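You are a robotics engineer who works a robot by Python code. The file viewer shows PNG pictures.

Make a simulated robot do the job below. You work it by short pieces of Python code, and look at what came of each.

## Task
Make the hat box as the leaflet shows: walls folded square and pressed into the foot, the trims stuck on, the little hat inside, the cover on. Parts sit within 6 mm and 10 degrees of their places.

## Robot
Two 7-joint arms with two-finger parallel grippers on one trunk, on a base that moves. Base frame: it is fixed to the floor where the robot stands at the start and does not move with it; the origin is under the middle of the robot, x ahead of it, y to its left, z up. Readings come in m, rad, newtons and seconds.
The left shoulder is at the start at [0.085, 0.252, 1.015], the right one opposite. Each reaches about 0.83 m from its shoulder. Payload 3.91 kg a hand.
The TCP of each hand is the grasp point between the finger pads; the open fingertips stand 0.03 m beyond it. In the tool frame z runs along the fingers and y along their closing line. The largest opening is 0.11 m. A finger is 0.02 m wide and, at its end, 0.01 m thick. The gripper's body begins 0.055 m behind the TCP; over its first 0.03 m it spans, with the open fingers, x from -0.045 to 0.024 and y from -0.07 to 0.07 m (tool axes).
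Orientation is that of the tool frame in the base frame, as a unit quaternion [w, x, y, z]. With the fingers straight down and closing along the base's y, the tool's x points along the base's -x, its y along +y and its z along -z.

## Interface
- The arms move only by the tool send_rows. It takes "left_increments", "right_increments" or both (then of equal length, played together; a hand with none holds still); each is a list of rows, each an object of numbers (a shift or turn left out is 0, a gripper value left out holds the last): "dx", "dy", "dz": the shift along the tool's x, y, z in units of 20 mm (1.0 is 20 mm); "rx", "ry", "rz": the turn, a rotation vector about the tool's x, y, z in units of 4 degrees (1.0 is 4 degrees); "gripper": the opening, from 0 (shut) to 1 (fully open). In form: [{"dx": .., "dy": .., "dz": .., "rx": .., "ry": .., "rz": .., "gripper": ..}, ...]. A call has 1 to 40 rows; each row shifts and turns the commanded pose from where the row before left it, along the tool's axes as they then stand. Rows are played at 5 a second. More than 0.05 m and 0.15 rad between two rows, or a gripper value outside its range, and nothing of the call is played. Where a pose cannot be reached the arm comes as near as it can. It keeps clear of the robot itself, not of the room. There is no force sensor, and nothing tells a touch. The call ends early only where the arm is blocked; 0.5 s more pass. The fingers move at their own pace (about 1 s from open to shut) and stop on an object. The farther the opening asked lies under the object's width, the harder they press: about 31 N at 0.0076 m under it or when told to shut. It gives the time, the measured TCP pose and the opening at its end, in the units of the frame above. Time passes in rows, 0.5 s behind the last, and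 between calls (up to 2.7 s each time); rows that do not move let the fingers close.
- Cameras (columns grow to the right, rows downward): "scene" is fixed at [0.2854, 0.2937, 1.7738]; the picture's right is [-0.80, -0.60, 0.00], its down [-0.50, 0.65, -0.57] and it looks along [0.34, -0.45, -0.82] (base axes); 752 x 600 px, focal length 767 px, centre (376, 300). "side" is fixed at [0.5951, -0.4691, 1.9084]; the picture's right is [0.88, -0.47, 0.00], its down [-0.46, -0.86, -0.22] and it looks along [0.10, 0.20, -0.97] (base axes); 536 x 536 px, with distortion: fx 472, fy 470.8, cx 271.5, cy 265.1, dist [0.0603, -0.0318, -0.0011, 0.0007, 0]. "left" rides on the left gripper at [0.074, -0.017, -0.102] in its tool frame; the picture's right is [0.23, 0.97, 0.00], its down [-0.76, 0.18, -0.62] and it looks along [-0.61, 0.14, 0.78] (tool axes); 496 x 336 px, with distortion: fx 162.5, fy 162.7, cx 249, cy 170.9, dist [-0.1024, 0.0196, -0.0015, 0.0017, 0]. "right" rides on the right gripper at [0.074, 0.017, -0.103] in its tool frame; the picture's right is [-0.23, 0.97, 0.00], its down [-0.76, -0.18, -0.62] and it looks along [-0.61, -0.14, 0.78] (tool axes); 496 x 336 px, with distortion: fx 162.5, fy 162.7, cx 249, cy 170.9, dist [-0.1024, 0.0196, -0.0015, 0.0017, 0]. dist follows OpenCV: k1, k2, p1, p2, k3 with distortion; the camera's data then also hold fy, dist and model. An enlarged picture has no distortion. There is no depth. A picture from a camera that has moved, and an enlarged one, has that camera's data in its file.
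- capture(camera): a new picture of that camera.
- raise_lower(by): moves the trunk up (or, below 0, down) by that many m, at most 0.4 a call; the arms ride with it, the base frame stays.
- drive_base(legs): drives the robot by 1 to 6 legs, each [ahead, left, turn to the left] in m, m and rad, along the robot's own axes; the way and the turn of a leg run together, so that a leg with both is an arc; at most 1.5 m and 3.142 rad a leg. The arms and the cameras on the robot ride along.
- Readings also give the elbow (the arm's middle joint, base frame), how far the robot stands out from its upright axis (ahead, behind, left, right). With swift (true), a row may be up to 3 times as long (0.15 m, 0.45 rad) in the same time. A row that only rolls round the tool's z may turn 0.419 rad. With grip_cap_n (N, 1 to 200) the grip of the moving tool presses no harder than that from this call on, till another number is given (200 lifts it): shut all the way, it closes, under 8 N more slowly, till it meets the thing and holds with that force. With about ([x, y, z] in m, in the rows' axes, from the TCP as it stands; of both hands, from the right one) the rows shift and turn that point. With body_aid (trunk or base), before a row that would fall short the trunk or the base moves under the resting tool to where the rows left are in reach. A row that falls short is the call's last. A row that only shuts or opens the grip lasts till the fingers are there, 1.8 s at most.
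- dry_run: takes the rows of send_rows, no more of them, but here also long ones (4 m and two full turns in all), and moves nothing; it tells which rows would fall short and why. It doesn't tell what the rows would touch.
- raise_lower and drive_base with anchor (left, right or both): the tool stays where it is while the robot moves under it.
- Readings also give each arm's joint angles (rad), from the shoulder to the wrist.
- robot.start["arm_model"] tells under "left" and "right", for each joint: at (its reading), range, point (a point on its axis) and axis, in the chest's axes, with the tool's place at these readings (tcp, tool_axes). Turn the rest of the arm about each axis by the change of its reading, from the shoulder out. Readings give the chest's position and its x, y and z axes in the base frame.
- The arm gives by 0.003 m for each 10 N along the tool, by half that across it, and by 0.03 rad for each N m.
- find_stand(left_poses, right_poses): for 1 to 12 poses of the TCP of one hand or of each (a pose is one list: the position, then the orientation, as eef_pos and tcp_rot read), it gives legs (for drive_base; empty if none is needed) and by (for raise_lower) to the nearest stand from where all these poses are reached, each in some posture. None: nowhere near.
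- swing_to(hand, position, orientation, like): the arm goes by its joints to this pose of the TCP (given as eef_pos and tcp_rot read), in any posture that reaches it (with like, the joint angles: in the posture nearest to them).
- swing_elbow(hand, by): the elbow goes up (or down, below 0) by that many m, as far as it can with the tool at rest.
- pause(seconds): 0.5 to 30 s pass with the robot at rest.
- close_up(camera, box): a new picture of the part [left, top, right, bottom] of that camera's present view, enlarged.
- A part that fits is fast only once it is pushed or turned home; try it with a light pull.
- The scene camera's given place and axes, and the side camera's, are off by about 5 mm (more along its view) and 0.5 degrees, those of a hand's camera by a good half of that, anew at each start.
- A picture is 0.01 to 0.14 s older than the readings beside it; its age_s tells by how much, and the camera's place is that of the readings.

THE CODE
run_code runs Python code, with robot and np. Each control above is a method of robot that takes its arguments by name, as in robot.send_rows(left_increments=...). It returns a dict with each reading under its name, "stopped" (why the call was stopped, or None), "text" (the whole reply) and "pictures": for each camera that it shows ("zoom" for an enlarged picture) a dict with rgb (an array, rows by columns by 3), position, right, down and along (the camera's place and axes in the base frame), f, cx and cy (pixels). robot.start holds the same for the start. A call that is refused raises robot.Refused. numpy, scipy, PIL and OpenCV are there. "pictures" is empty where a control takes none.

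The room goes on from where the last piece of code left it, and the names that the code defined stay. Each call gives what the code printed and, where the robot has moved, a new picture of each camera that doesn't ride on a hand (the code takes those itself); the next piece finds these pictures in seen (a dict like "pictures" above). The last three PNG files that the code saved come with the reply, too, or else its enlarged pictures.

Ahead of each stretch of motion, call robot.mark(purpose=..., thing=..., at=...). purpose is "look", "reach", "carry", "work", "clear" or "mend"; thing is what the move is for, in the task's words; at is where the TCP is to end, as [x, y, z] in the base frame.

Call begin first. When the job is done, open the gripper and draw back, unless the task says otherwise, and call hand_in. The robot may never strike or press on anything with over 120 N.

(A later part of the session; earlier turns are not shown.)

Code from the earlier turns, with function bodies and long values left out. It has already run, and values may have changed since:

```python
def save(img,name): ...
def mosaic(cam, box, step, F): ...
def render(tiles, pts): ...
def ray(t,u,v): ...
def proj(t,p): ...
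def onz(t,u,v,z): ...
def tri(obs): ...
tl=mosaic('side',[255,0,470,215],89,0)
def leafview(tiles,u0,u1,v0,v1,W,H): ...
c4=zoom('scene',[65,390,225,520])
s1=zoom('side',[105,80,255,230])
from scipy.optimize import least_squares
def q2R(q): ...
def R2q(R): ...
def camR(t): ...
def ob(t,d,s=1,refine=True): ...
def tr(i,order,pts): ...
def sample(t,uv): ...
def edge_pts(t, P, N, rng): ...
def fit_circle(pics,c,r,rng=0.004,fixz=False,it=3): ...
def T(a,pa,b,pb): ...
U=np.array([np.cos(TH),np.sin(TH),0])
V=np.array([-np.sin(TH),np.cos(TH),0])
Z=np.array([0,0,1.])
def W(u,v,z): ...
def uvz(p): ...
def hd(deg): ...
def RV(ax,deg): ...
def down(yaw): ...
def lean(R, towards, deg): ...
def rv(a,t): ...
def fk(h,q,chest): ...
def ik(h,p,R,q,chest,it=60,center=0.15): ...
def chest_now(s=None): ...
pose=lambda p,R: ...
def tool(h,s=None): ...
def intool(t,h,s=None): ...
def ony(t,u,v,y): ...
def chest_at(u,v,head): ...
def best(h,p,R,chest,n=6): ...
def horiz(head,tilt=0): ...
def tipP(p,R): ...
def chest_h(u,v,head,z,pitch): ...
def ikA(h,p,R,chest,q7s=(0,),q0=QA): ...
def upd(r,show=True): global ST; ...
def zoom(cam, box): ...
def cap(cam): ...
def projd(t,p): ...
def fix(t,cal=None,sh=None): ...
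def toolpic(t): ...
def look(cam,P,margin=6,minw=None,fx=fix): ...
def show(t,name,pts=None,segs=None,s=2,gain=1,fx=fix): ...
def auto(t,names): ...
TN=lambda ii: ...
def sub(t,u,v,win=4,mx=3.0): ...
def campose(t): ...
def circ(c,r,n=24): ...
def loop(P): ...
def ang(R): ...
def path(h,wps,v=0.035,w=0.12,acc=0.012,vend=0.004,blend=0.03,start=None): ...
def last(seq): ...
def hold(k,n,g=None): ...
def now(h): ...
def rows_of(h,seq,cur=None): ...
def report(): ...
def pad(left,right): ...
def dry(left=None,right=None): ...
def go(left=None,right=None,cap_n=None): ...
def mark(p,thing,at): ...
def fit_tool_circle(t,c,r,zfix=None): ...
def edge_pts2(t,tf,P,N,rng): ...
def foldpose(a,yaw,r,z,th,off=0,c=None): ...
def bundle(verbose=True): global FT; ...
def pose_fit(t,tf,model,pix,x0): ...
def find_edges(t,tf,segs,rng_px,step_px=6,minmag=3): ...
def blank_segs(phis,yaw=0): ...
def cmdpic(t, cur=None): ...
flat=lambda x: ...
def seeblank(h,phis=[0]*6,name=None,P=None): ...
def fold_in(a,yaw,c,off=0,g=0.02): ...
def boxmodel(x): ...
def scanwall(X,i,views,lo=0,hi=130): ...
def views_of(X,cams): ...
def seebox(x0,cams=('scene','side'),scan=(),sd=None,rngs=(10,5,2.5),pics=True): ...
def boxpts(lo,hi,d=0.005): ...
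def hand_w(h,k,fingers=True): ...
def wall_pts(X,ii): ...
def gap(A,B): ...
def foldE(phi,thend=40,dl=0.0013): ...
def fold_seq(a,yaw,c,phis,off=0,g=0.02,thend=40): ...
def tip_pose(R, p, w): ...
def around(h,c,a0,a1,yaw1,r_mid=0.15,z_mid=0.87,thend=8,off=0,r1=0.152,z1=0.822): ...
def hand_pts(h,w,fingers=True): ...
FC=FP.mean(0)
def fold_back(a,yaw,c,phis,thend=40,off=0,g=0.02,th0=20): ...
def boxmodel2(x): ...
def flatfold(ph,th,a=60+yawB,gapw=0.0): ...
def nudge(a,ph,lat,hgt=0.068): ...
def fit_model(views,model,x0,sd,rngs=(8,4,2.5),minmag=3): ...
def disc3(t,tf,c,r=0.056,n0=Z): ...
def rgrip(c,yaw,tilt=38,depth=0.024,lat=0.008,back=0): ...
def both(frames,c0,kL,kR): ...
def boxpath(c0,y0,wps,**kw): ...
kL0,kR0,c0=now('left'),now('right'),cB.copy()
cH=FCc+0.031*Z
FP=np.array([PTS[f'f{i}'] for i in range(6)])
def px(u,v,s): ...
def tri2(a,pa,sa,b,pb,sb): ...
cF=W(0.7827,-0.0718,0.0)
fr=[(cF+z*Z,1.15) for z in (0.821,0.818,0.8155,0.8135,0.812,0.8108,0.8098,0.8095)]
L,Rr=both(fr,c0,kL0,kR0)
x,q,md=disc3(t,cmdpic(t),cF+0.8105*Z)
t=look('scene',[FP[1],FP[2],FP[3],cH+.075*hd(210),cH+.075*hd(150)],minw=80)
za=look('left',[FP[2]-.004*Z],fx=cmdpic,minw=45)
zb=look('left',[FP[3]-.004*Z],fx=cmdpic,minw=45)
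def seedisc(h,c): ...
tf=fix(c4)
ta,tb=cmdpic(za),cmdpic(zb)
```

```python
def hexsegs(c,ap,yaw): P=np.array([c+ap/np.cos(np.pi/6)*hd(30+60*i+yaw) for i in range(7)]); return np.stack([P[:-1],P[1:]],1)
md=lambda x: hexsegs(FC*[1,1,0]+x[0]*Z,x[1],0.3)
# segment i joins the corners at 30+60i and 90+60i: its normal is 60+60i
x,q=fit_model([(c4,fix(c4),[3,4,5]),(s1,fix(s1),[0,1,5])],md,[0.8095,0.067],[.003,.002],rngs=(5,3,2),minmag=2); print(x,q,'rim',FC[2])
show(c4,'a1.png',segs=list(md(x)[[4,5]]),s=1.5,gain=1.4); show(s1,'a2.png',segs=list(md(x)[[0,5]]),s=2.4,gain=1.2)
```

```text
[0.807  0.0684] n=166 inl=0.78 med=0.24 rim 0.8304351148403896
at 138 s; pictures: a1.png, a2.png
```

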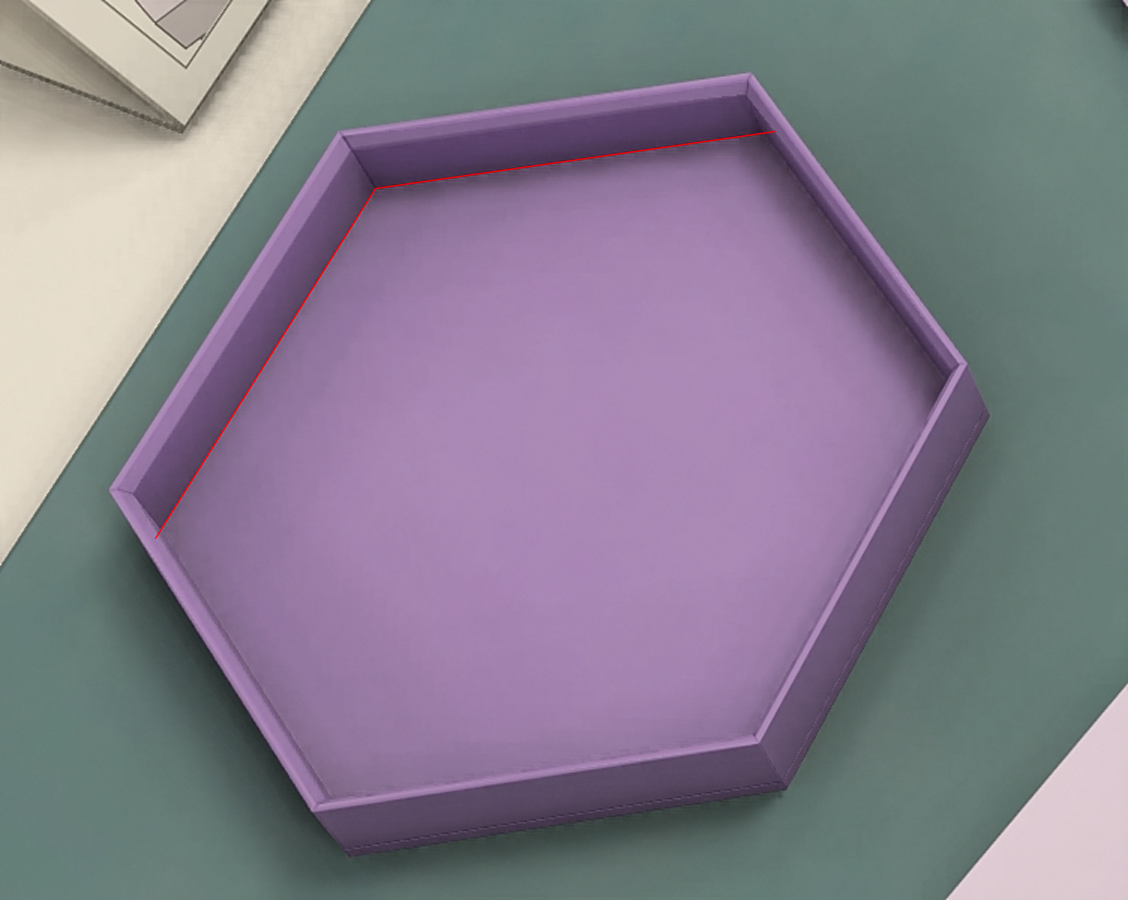

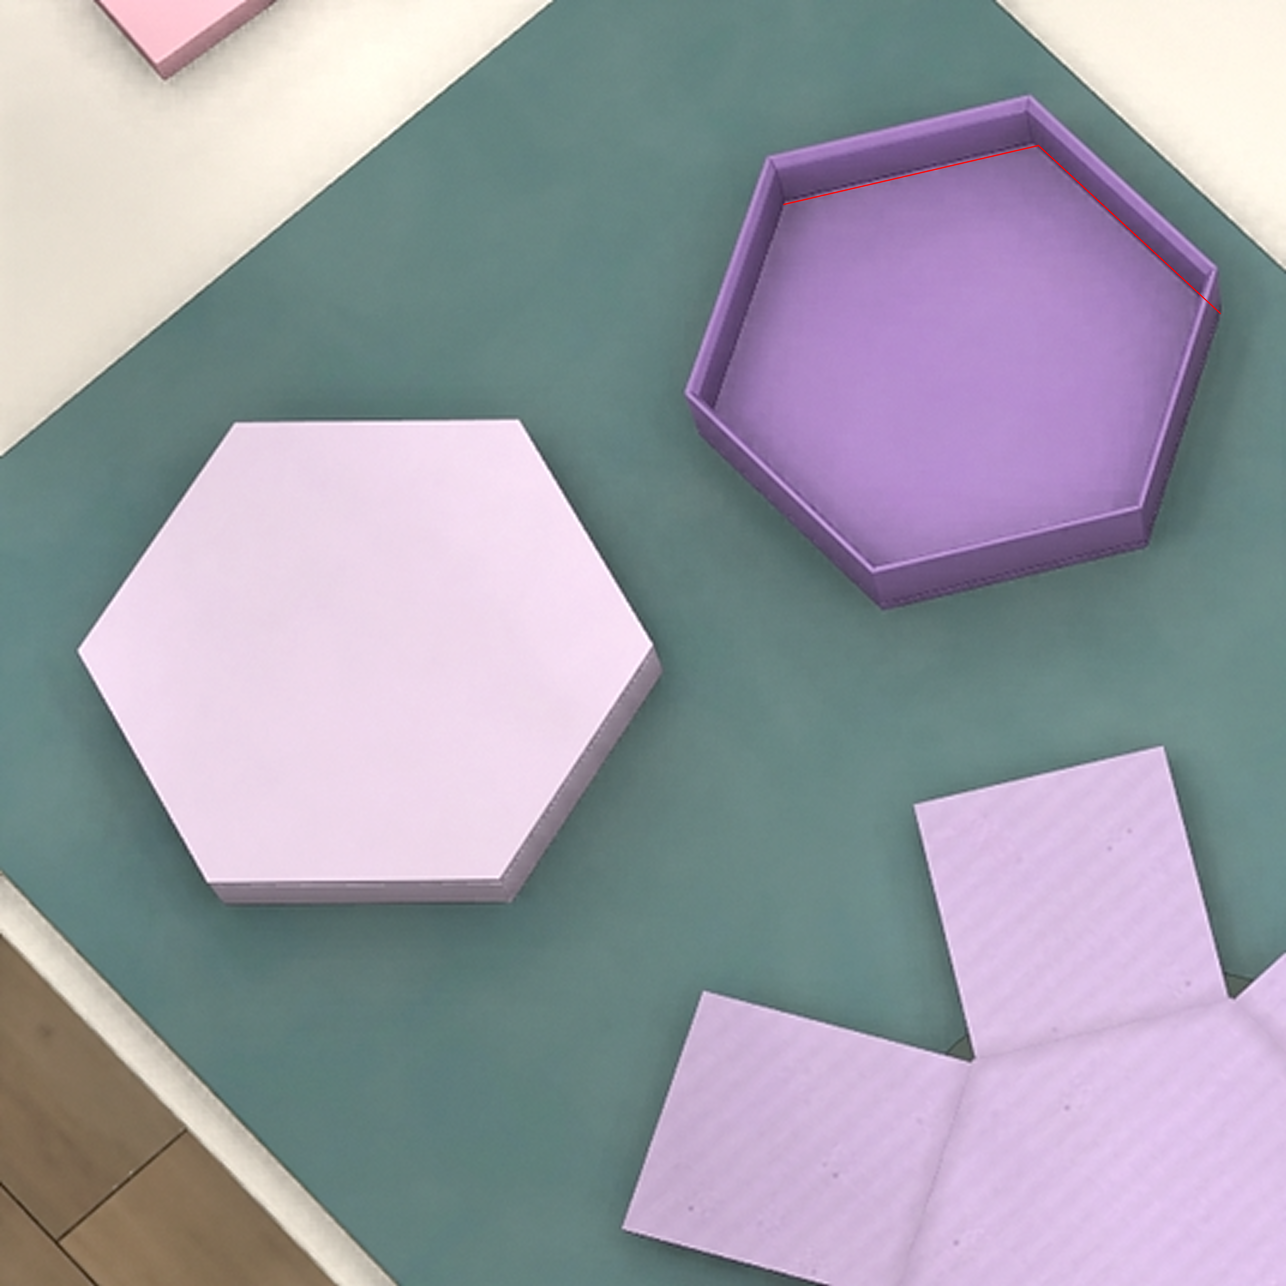

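```python
def rimz():
    md=lambda x: hexsegs(x[:3],0.0694,x[3])
    t=look('left',[FP[2],FP[3]],fx=cmdpic,margin=10); return t
def cornerpix():
    za=look('left',[FP[2]-.004*Z],fx=cmdpic,minw=45); zb=look('left',[FP[3]-.004*Z],fx=cmdpic,minw=45); return za,zb
p_before=[toolpic(za),toolpic(zb)]; ts0=look('scene',[FP[2],FP[3],FP[2]+.06*Z,FP[3]+.06*Z],minw=80)
fr=[(cF+z*Z,1.15) for z in (0.8085,0.8076,0.807,0.807)]
L,Rr=both(fr,c0,kL0,kR0)
go(left=L,right=Rr)
seedisc('left',cF+0.808*Z)
za2,zb2=cornerpix(); show(za2,'a1.png',gain=1.6); show(zb2,'a2.png',gain=1.6)
ts1=look('scene',[FP[2],FP[3],FP[2]+.06*Z,FP[3]+.06*Z],minw=80)
save(np.hstack([ts0['rgb'],ts1['rgb']]),'a3.png')
```

```text
["left joints allow a turn about the tool's z of: [1.047, -4.887]", "right joints allow a turn about the tool's z of: [5.411, -0.349]"]
t 138.5 rows 4 chest z 1.2162
left uvz [ 0.7489 -0.0146  0.882 ] err mm [ 0.7 -0.8  6.1] fk [ 1.1 -1.2  6.8] rot [ 0.  -0.2 -0.3] grip 0.0009 q [ 1.73  0.9  -1.74  1.61 -1.68  1.28 -1.87]
right uvz [ 0.8007 -0.1376  0.8893] err mm [-0.6  0.7  7.4] fk [ 0.1 -1.   6.7] rot [ 0.3 -0.1 -0. ] grip 0.0009 q [ 1.78 -0.28 -2.06  1.04 -2.21  0.72 -1.86]
disc [ 0.7825 -0.0718  0.8079] [0.2325 0.0971] n=92 inl=0.98 med=0.13
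at 139 s; pictures: scene, side, a1.png, a2.png, a3.png
```

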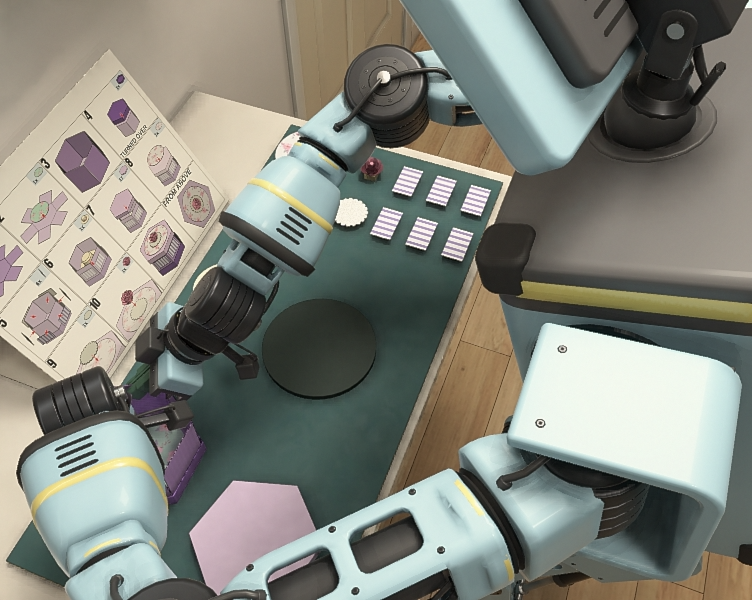

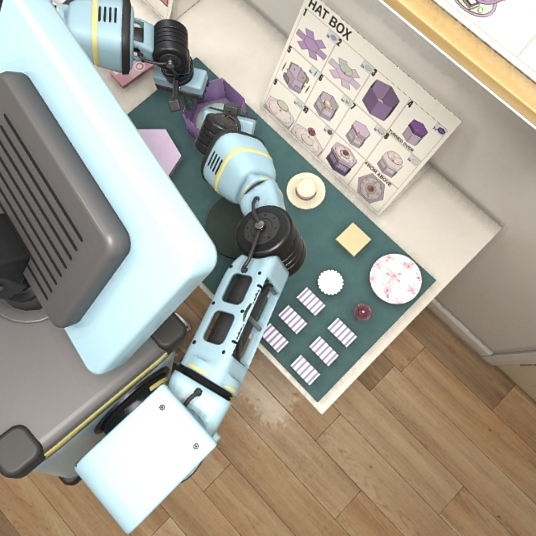

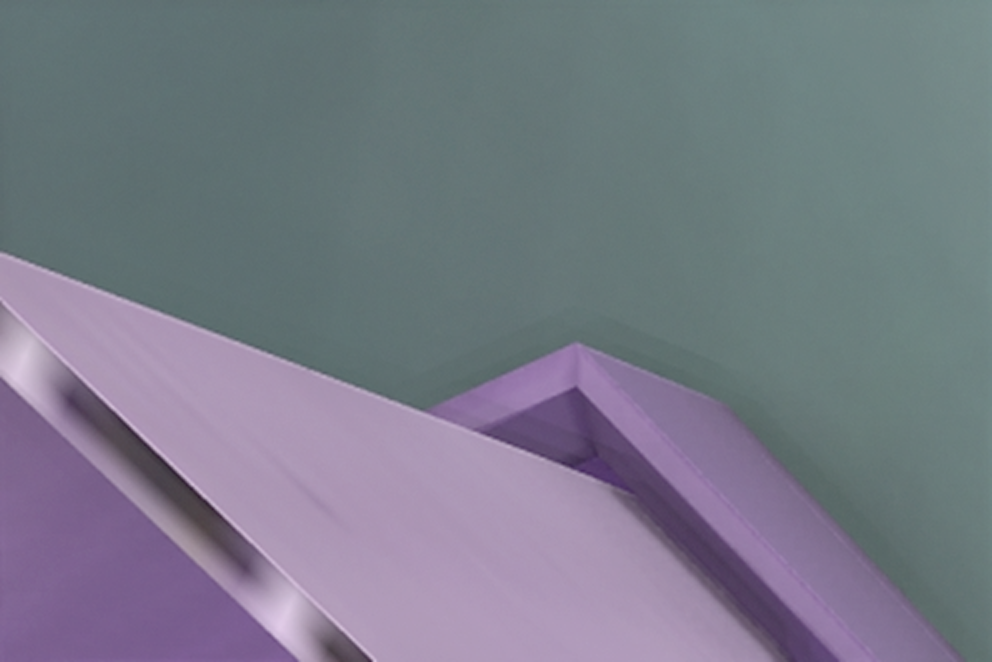

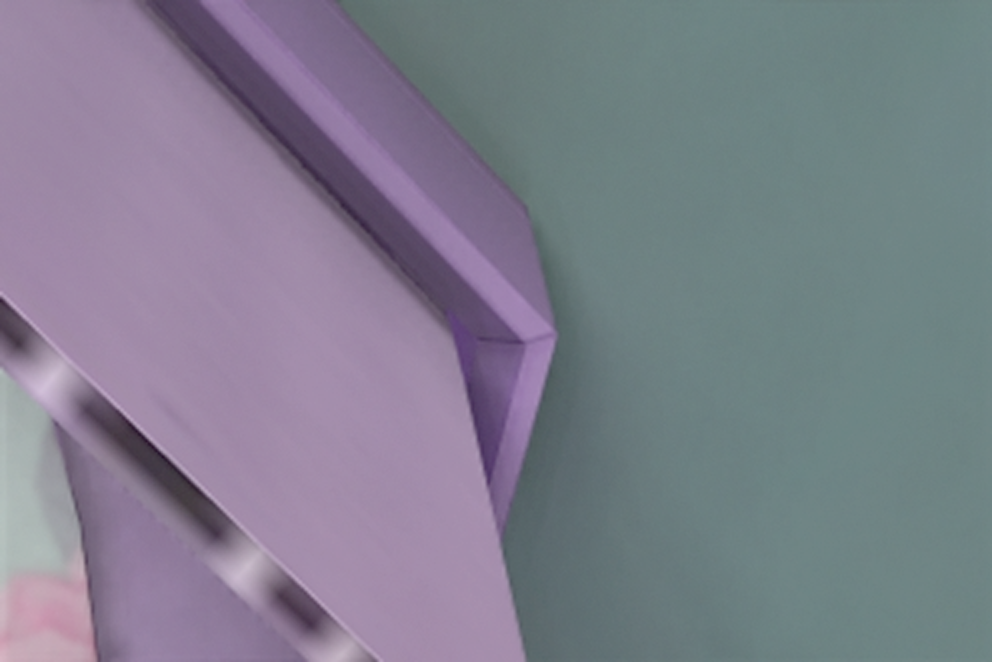

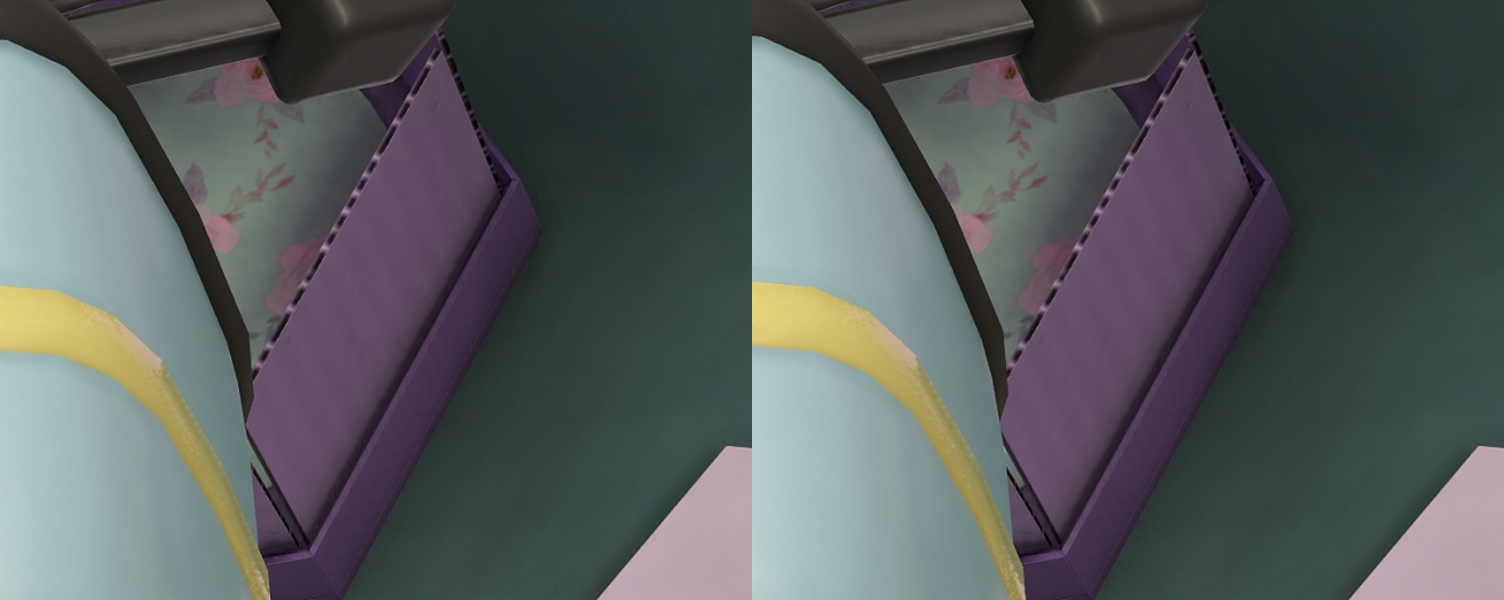

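```python
fr=[(cF+z*Z,1.15) for z in (0.810,0.814,0.818,0.823,0.827,0.829)]
L,Rr=both(fr,c0,kL0,kR0)
mark('carry','box with its foot',both([(W(0.6356,-0.3115,0.8245),1.15)],c0,kL0,kR0)[0][0][0])
go(left=L,right=Rr)
seedisc('left',cF+0.830*Z)
ts2=look('scene',[FP[2],FP[3],FP[2]+.06*Z,FP[3]+.06*Z],minw=80)
save(np.hstack([ts1['rgb'],ts2['rgb']]),'a3.png')
t=look('left',circ(cF+0.83*Z,.09),fx=cmdpic); show(t,'a1.png',gain=1.3)
```

```text
["left joints allow a turn about the tool's z of: [1.047, -4.887]", "right joints allow a turn about the tool's z of: [5.411, -0.349]"]
t 140.5 rows 6 chest z 1.2137
left uvz [ 0.7489 -0.0146  0.904 ] err mm [-0.3 -0.3  0.1] fk [-1.  -0.2 -1.5] rot [-0.2 -0.3 -0.2] grip 0.0009 q [ 1.78  0.91 -1.76  1.64 -1.66  1.3  -1.86]
right uvz [ 0.8007 -0.1376  0.9113] err mm [0.  0.6 1.2] fk [ 0.2 -0.2 -0.1] rot [0.3 0.1 0.3] grip 0.0008 q [ 1.83 -0.27 -2.04  1.09 -2.19  0.74 -1.86]
disc [ 0.7829 -0.0719  0.8298] [0.3204 0.2094] n=91 inl=0.97 med=0.16
at 141 s; pictures: scene, side, a3.png, a1.png
```

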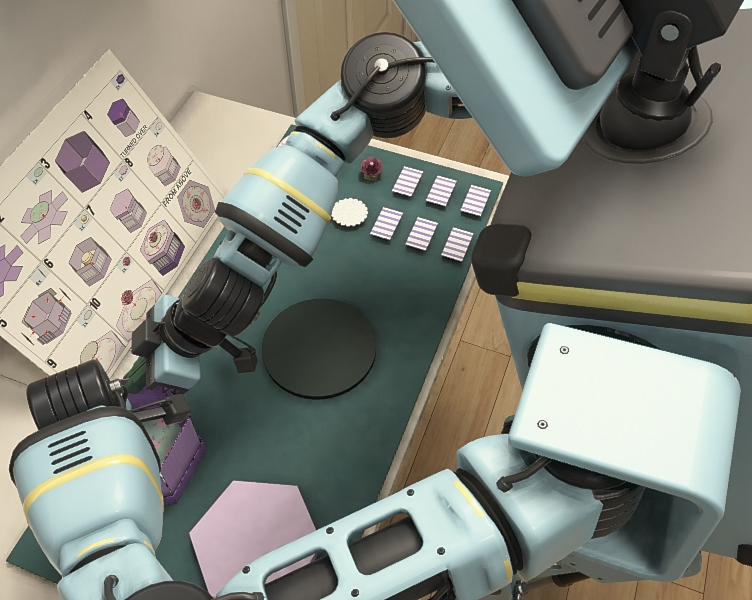

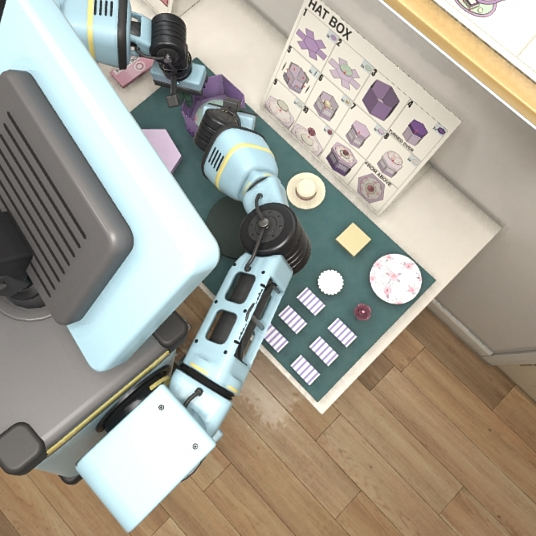

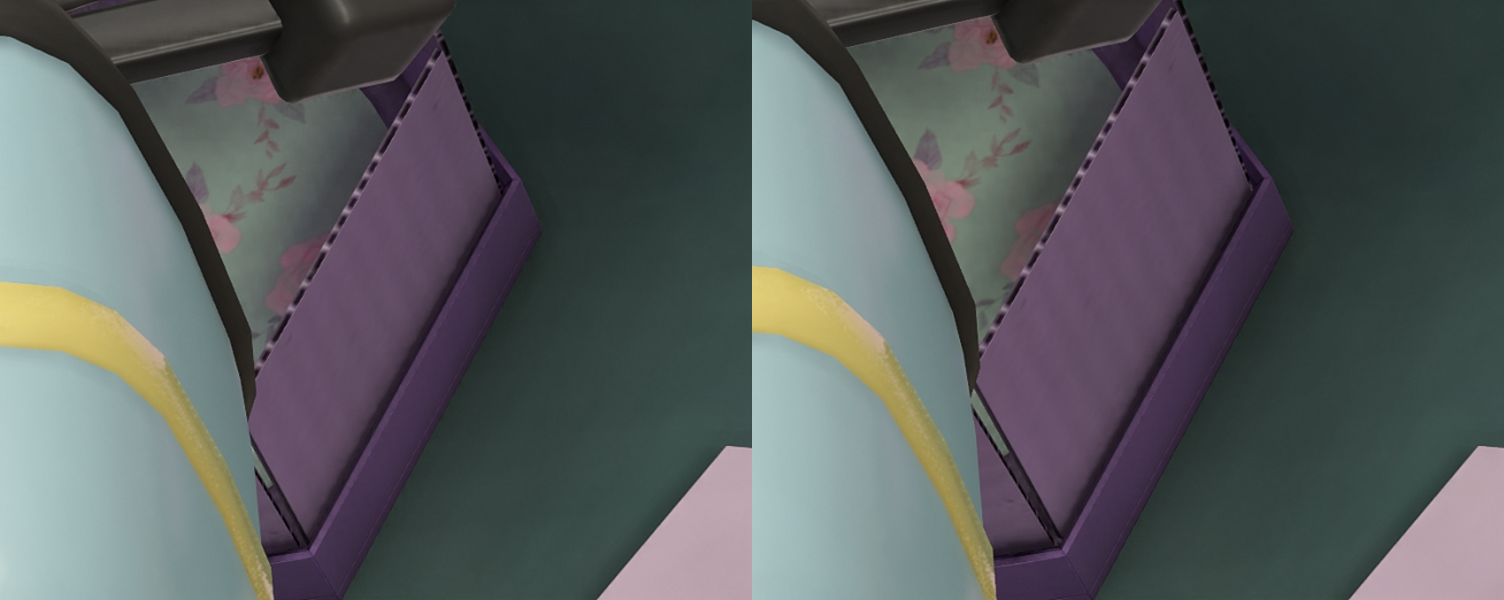

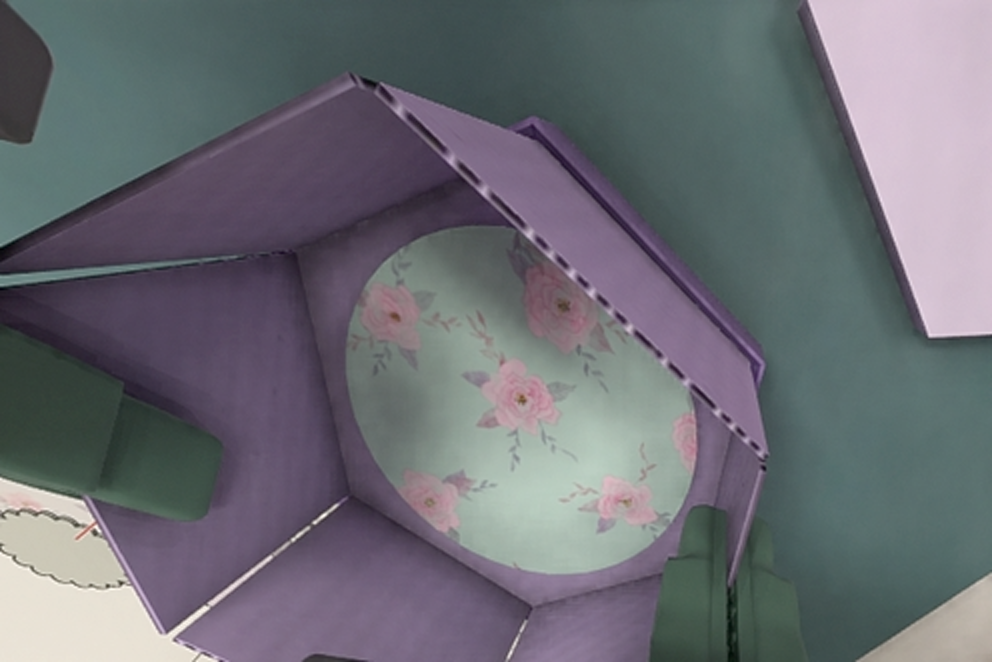

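```python
t=look('scene',[FP[3],FP[3]-0.024*Z],minw=30); show(t,'a1.png',gain=1.8,s=1.3); tz=t
t=look('right',[FP[1],FP[1]-0.024*Z],minw=60,fx=cmdpic); show(t,'a2.png',gain=1.8)
Xn=np.r_[cF+0.829*Z,0.5,88,89,90,89,87,90]
xl=seebox(Xn,cams=('left',),pics=False,sd=[.001,.001,.0005,1]+[3]*6)
xr=seebox(Xn,cams=('right',),pics=False,sd=[.001,.001,.0005,1]+[3]*6)
t=look('side',circ(cF+0.87*Z,.1)); show(t,'a3.png')
```

```text
('left',) box [ 0.7819 -0.0709  0.8294] yaw 0.8 walls [90.7 88.2 90.  88.7 88.7 89.8] n=209 inl=0.71 med=0.22
('right',) box [ 0.7816 -0.0735  0.8277] yaw 0.4 walls [90.9 94.4 92.  88.6 89.4 89.5] n=298 inl=0.67 med=0.28
at 141 s; pictures: a1.png, a2.png, a3.png
```

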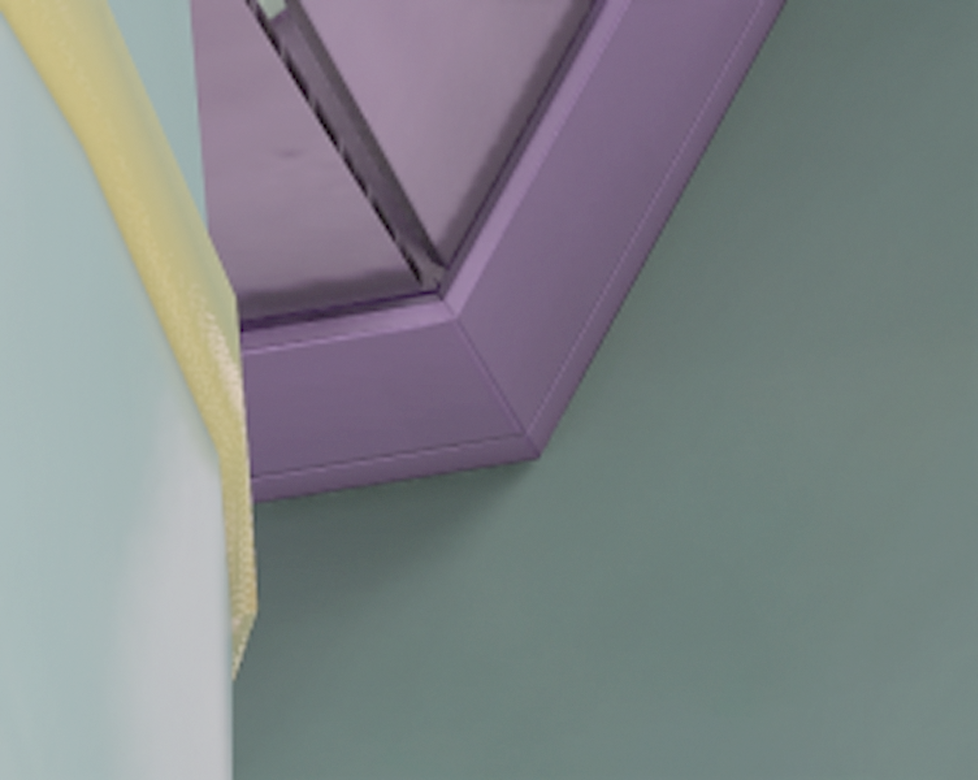

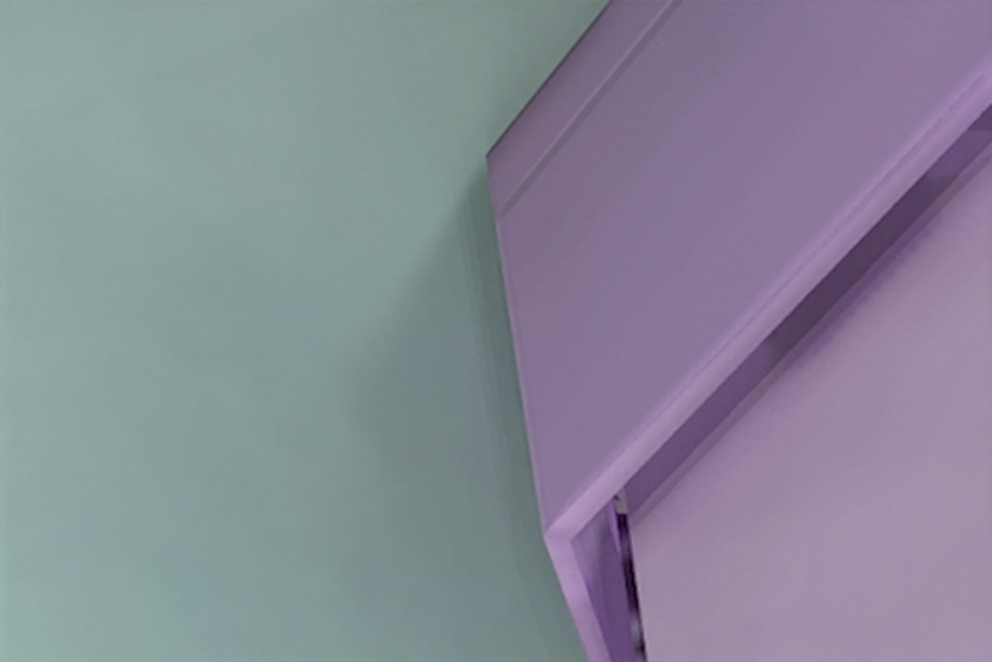

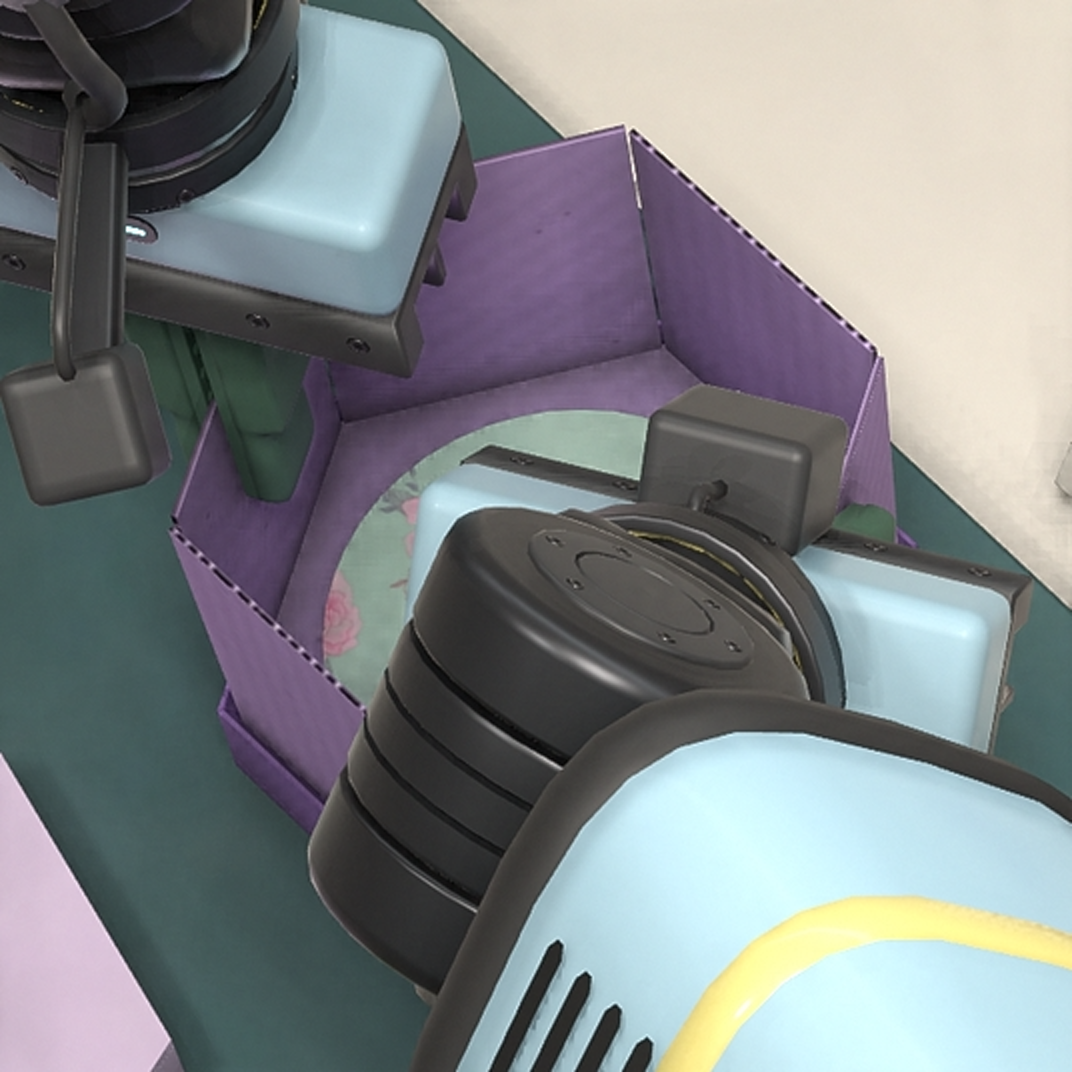

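```python
import inspect
t=cap('scene'); show(t,'a1.png',s=1.5)
t=cap('side'); show(t,'a2.png',s=2)
t=look('scene',[W(0.7838,-0.0718,0.81)+d for d in (0.09*U,-0.09*U,0.09*V,-0.09*V,0.1*Z)]); show(t,'a3.png',s=1.5)
print(uvz(c0),uvz(cF),FC)
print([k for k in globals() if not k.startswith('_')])
```

```text
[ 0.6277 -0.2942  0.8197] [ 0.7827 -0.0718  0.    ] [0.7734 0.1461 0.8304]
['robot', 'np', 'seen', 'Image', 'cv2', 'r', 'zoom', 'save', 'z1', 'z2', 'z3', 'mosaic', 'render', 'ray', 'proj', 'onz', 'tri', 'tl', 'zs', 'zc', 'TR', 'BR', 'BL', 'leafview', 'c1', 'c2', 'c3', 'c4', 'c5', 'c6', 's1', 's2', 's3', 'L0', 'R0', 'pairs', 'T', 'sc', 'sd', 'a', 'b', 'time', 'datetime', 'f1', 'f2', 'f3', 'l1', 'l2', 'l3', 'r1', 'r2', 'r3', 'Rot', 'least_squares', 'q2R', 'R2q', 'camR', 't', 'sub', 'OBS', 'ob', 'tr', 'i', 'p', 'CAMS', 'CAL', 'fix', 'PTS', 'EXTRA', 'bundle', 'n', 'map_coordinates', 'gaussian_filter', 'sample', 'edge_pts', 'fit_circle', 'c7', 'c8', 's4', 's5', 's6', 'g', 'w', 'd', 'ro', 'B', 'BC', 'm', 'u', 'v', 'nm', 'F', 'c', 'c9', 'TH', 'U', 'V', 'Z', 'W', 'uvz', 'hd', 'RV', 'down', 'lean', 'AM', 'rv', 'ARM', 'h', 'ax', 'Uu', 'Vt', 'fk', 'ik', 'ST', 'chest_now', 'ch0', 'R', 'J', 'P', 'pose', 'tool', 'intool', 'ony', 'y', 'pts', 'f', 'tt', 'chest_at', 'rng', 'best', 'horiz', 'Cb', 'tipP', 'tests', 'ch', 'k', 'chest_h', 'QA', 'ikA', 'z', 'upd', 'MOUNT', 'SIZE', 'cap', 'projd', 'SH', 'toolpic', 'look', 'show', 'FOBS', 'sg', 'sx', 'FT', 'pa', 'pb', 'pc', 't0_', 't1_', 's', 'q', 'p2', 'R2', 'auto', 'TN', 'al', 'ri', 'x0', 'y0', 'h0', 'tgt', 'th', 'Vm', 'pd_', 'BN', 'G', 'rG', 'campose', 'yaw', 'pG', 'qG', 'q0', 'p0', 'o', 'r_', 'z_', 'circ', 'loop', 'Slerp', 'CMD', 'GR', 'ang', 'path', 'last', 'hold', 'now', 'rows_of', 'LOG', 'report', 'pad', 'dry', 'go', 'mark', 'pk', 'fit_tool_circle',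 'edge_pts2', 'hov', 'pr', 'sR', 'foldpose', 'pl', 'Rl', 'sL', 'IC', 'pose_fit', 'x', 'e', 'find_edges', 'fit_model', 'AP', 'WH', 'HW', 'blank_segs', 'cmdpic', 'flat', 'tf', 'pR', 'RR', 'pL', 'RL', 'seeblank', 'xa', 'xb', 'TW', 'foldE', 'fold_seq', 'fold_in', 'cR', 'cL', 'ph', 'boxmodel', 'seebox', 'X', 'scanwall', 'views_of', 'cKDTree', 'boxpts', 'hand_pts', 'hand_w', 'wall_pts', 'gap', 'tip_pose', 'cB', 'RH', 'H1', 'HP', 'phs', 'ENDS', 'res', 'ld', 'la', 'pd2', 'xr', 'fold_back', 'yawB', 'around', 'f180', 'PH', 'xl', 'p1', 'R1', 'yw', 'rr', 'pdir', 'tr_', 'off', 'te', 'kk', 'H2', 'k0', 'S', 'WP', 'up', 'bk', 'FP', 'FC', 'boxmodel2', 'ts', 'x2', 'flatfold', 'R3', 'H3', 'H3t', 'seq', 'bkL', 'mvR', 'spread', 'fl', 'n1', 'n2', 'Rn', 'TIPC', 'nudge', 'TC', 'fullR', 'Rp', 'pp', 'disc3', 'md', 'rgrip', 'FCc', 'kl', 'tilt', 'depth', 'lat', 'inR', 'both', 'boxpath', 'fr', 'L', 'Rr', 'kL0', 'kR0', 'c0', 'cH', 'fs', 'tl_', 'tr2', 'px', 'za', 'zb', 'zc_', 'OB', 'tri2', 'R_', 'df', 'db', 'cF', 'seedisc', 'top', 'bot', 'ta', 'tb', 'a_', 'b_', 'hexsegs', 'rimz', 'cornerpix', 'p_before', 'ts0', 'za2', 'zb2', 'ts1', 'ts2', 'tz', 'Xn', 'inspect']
at 141 s; pictures: a1.png, a2.png, a3.png
```

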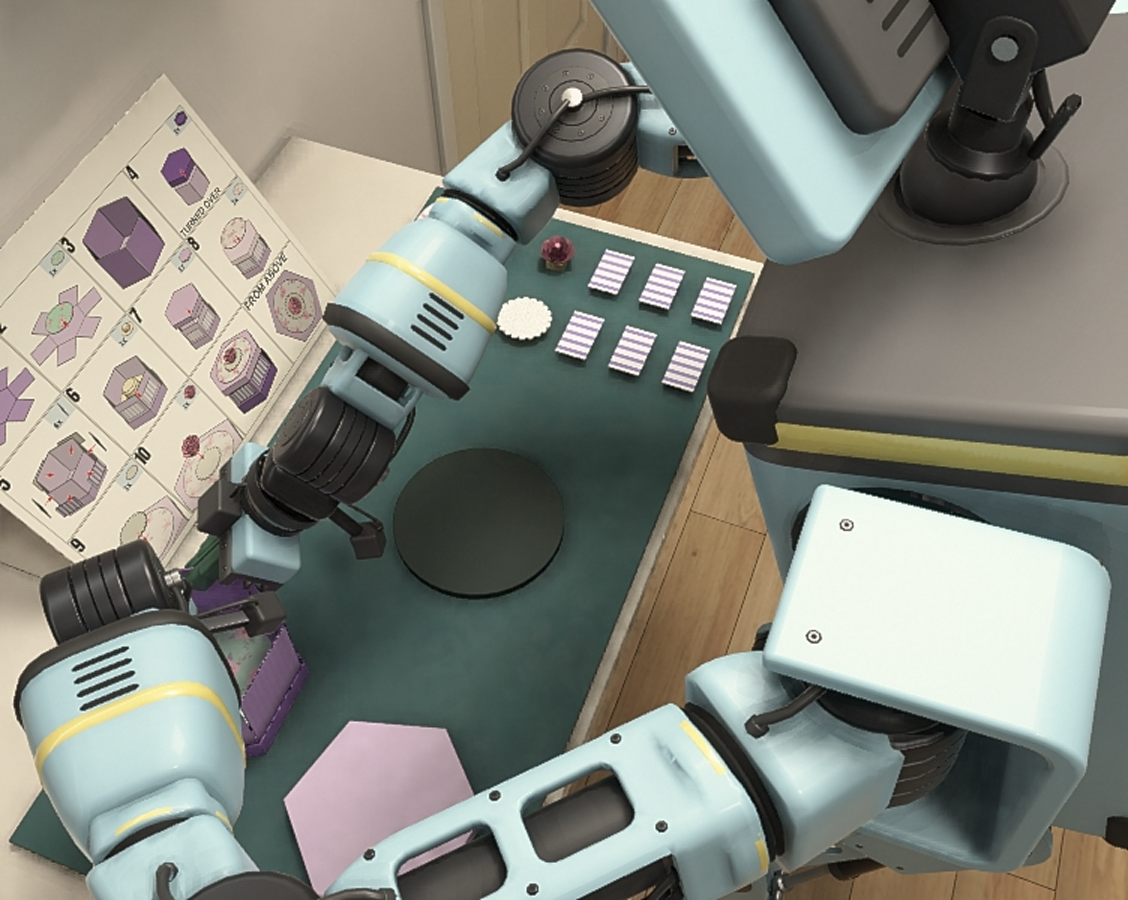

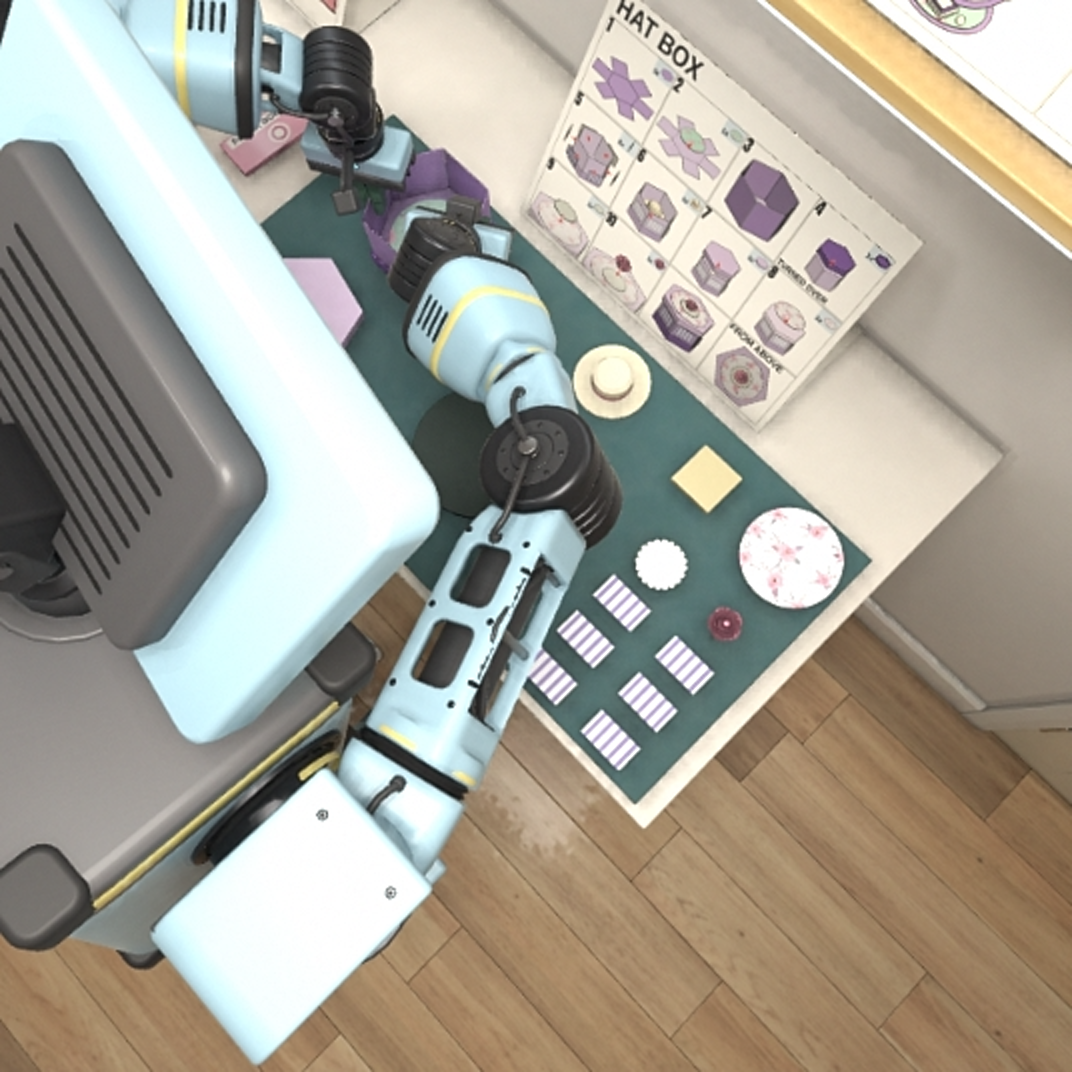

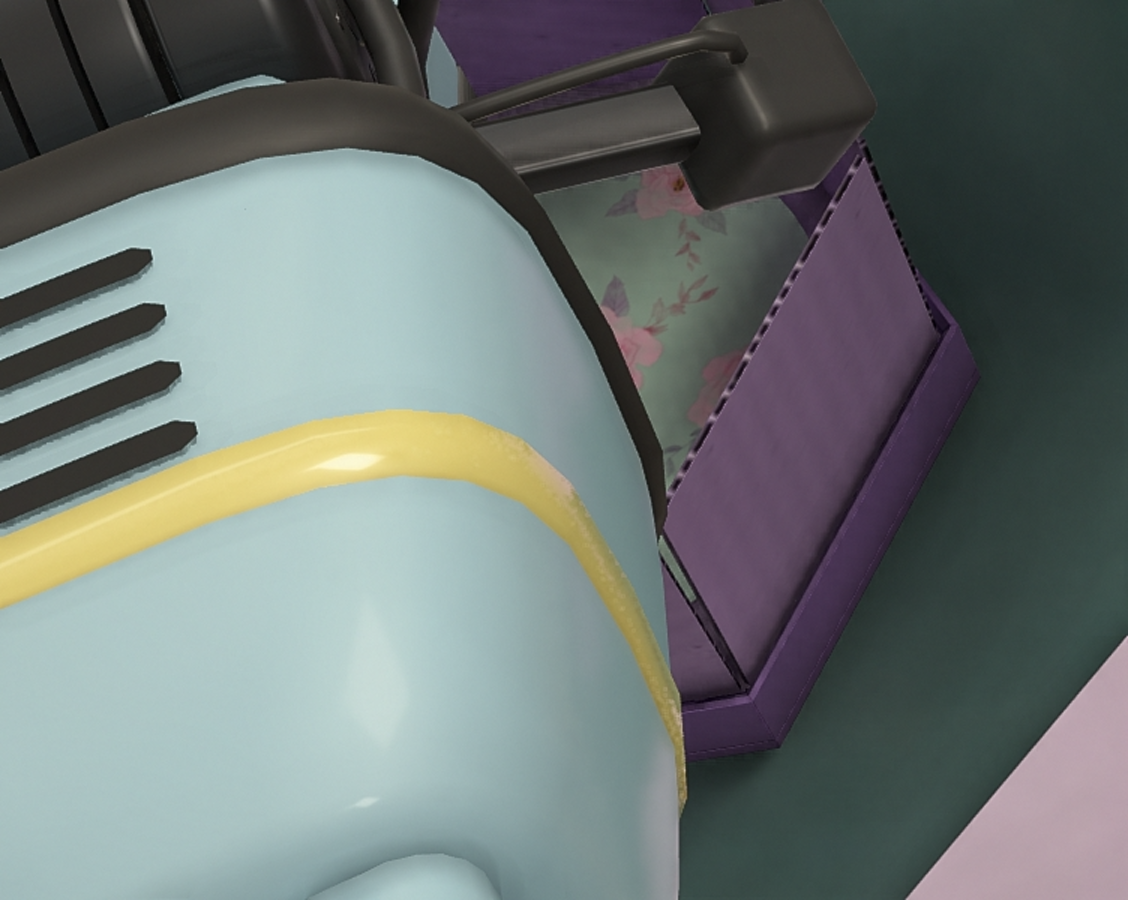

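```python
a=leafview(tl,0.5,1.0,0.03,0.42,1400,800); save(a,'a1.png')
a=leafview(tl,0.0,1.0,0.0,1.0,1500,1100); save(a,'a2.png')
t=zoom('scene',[85,65,85+125,65+100]); show(t,'a3.png',s=1.5)
```

```text
at 141 s; pictures: a1.png, a2.png, a3.png
```

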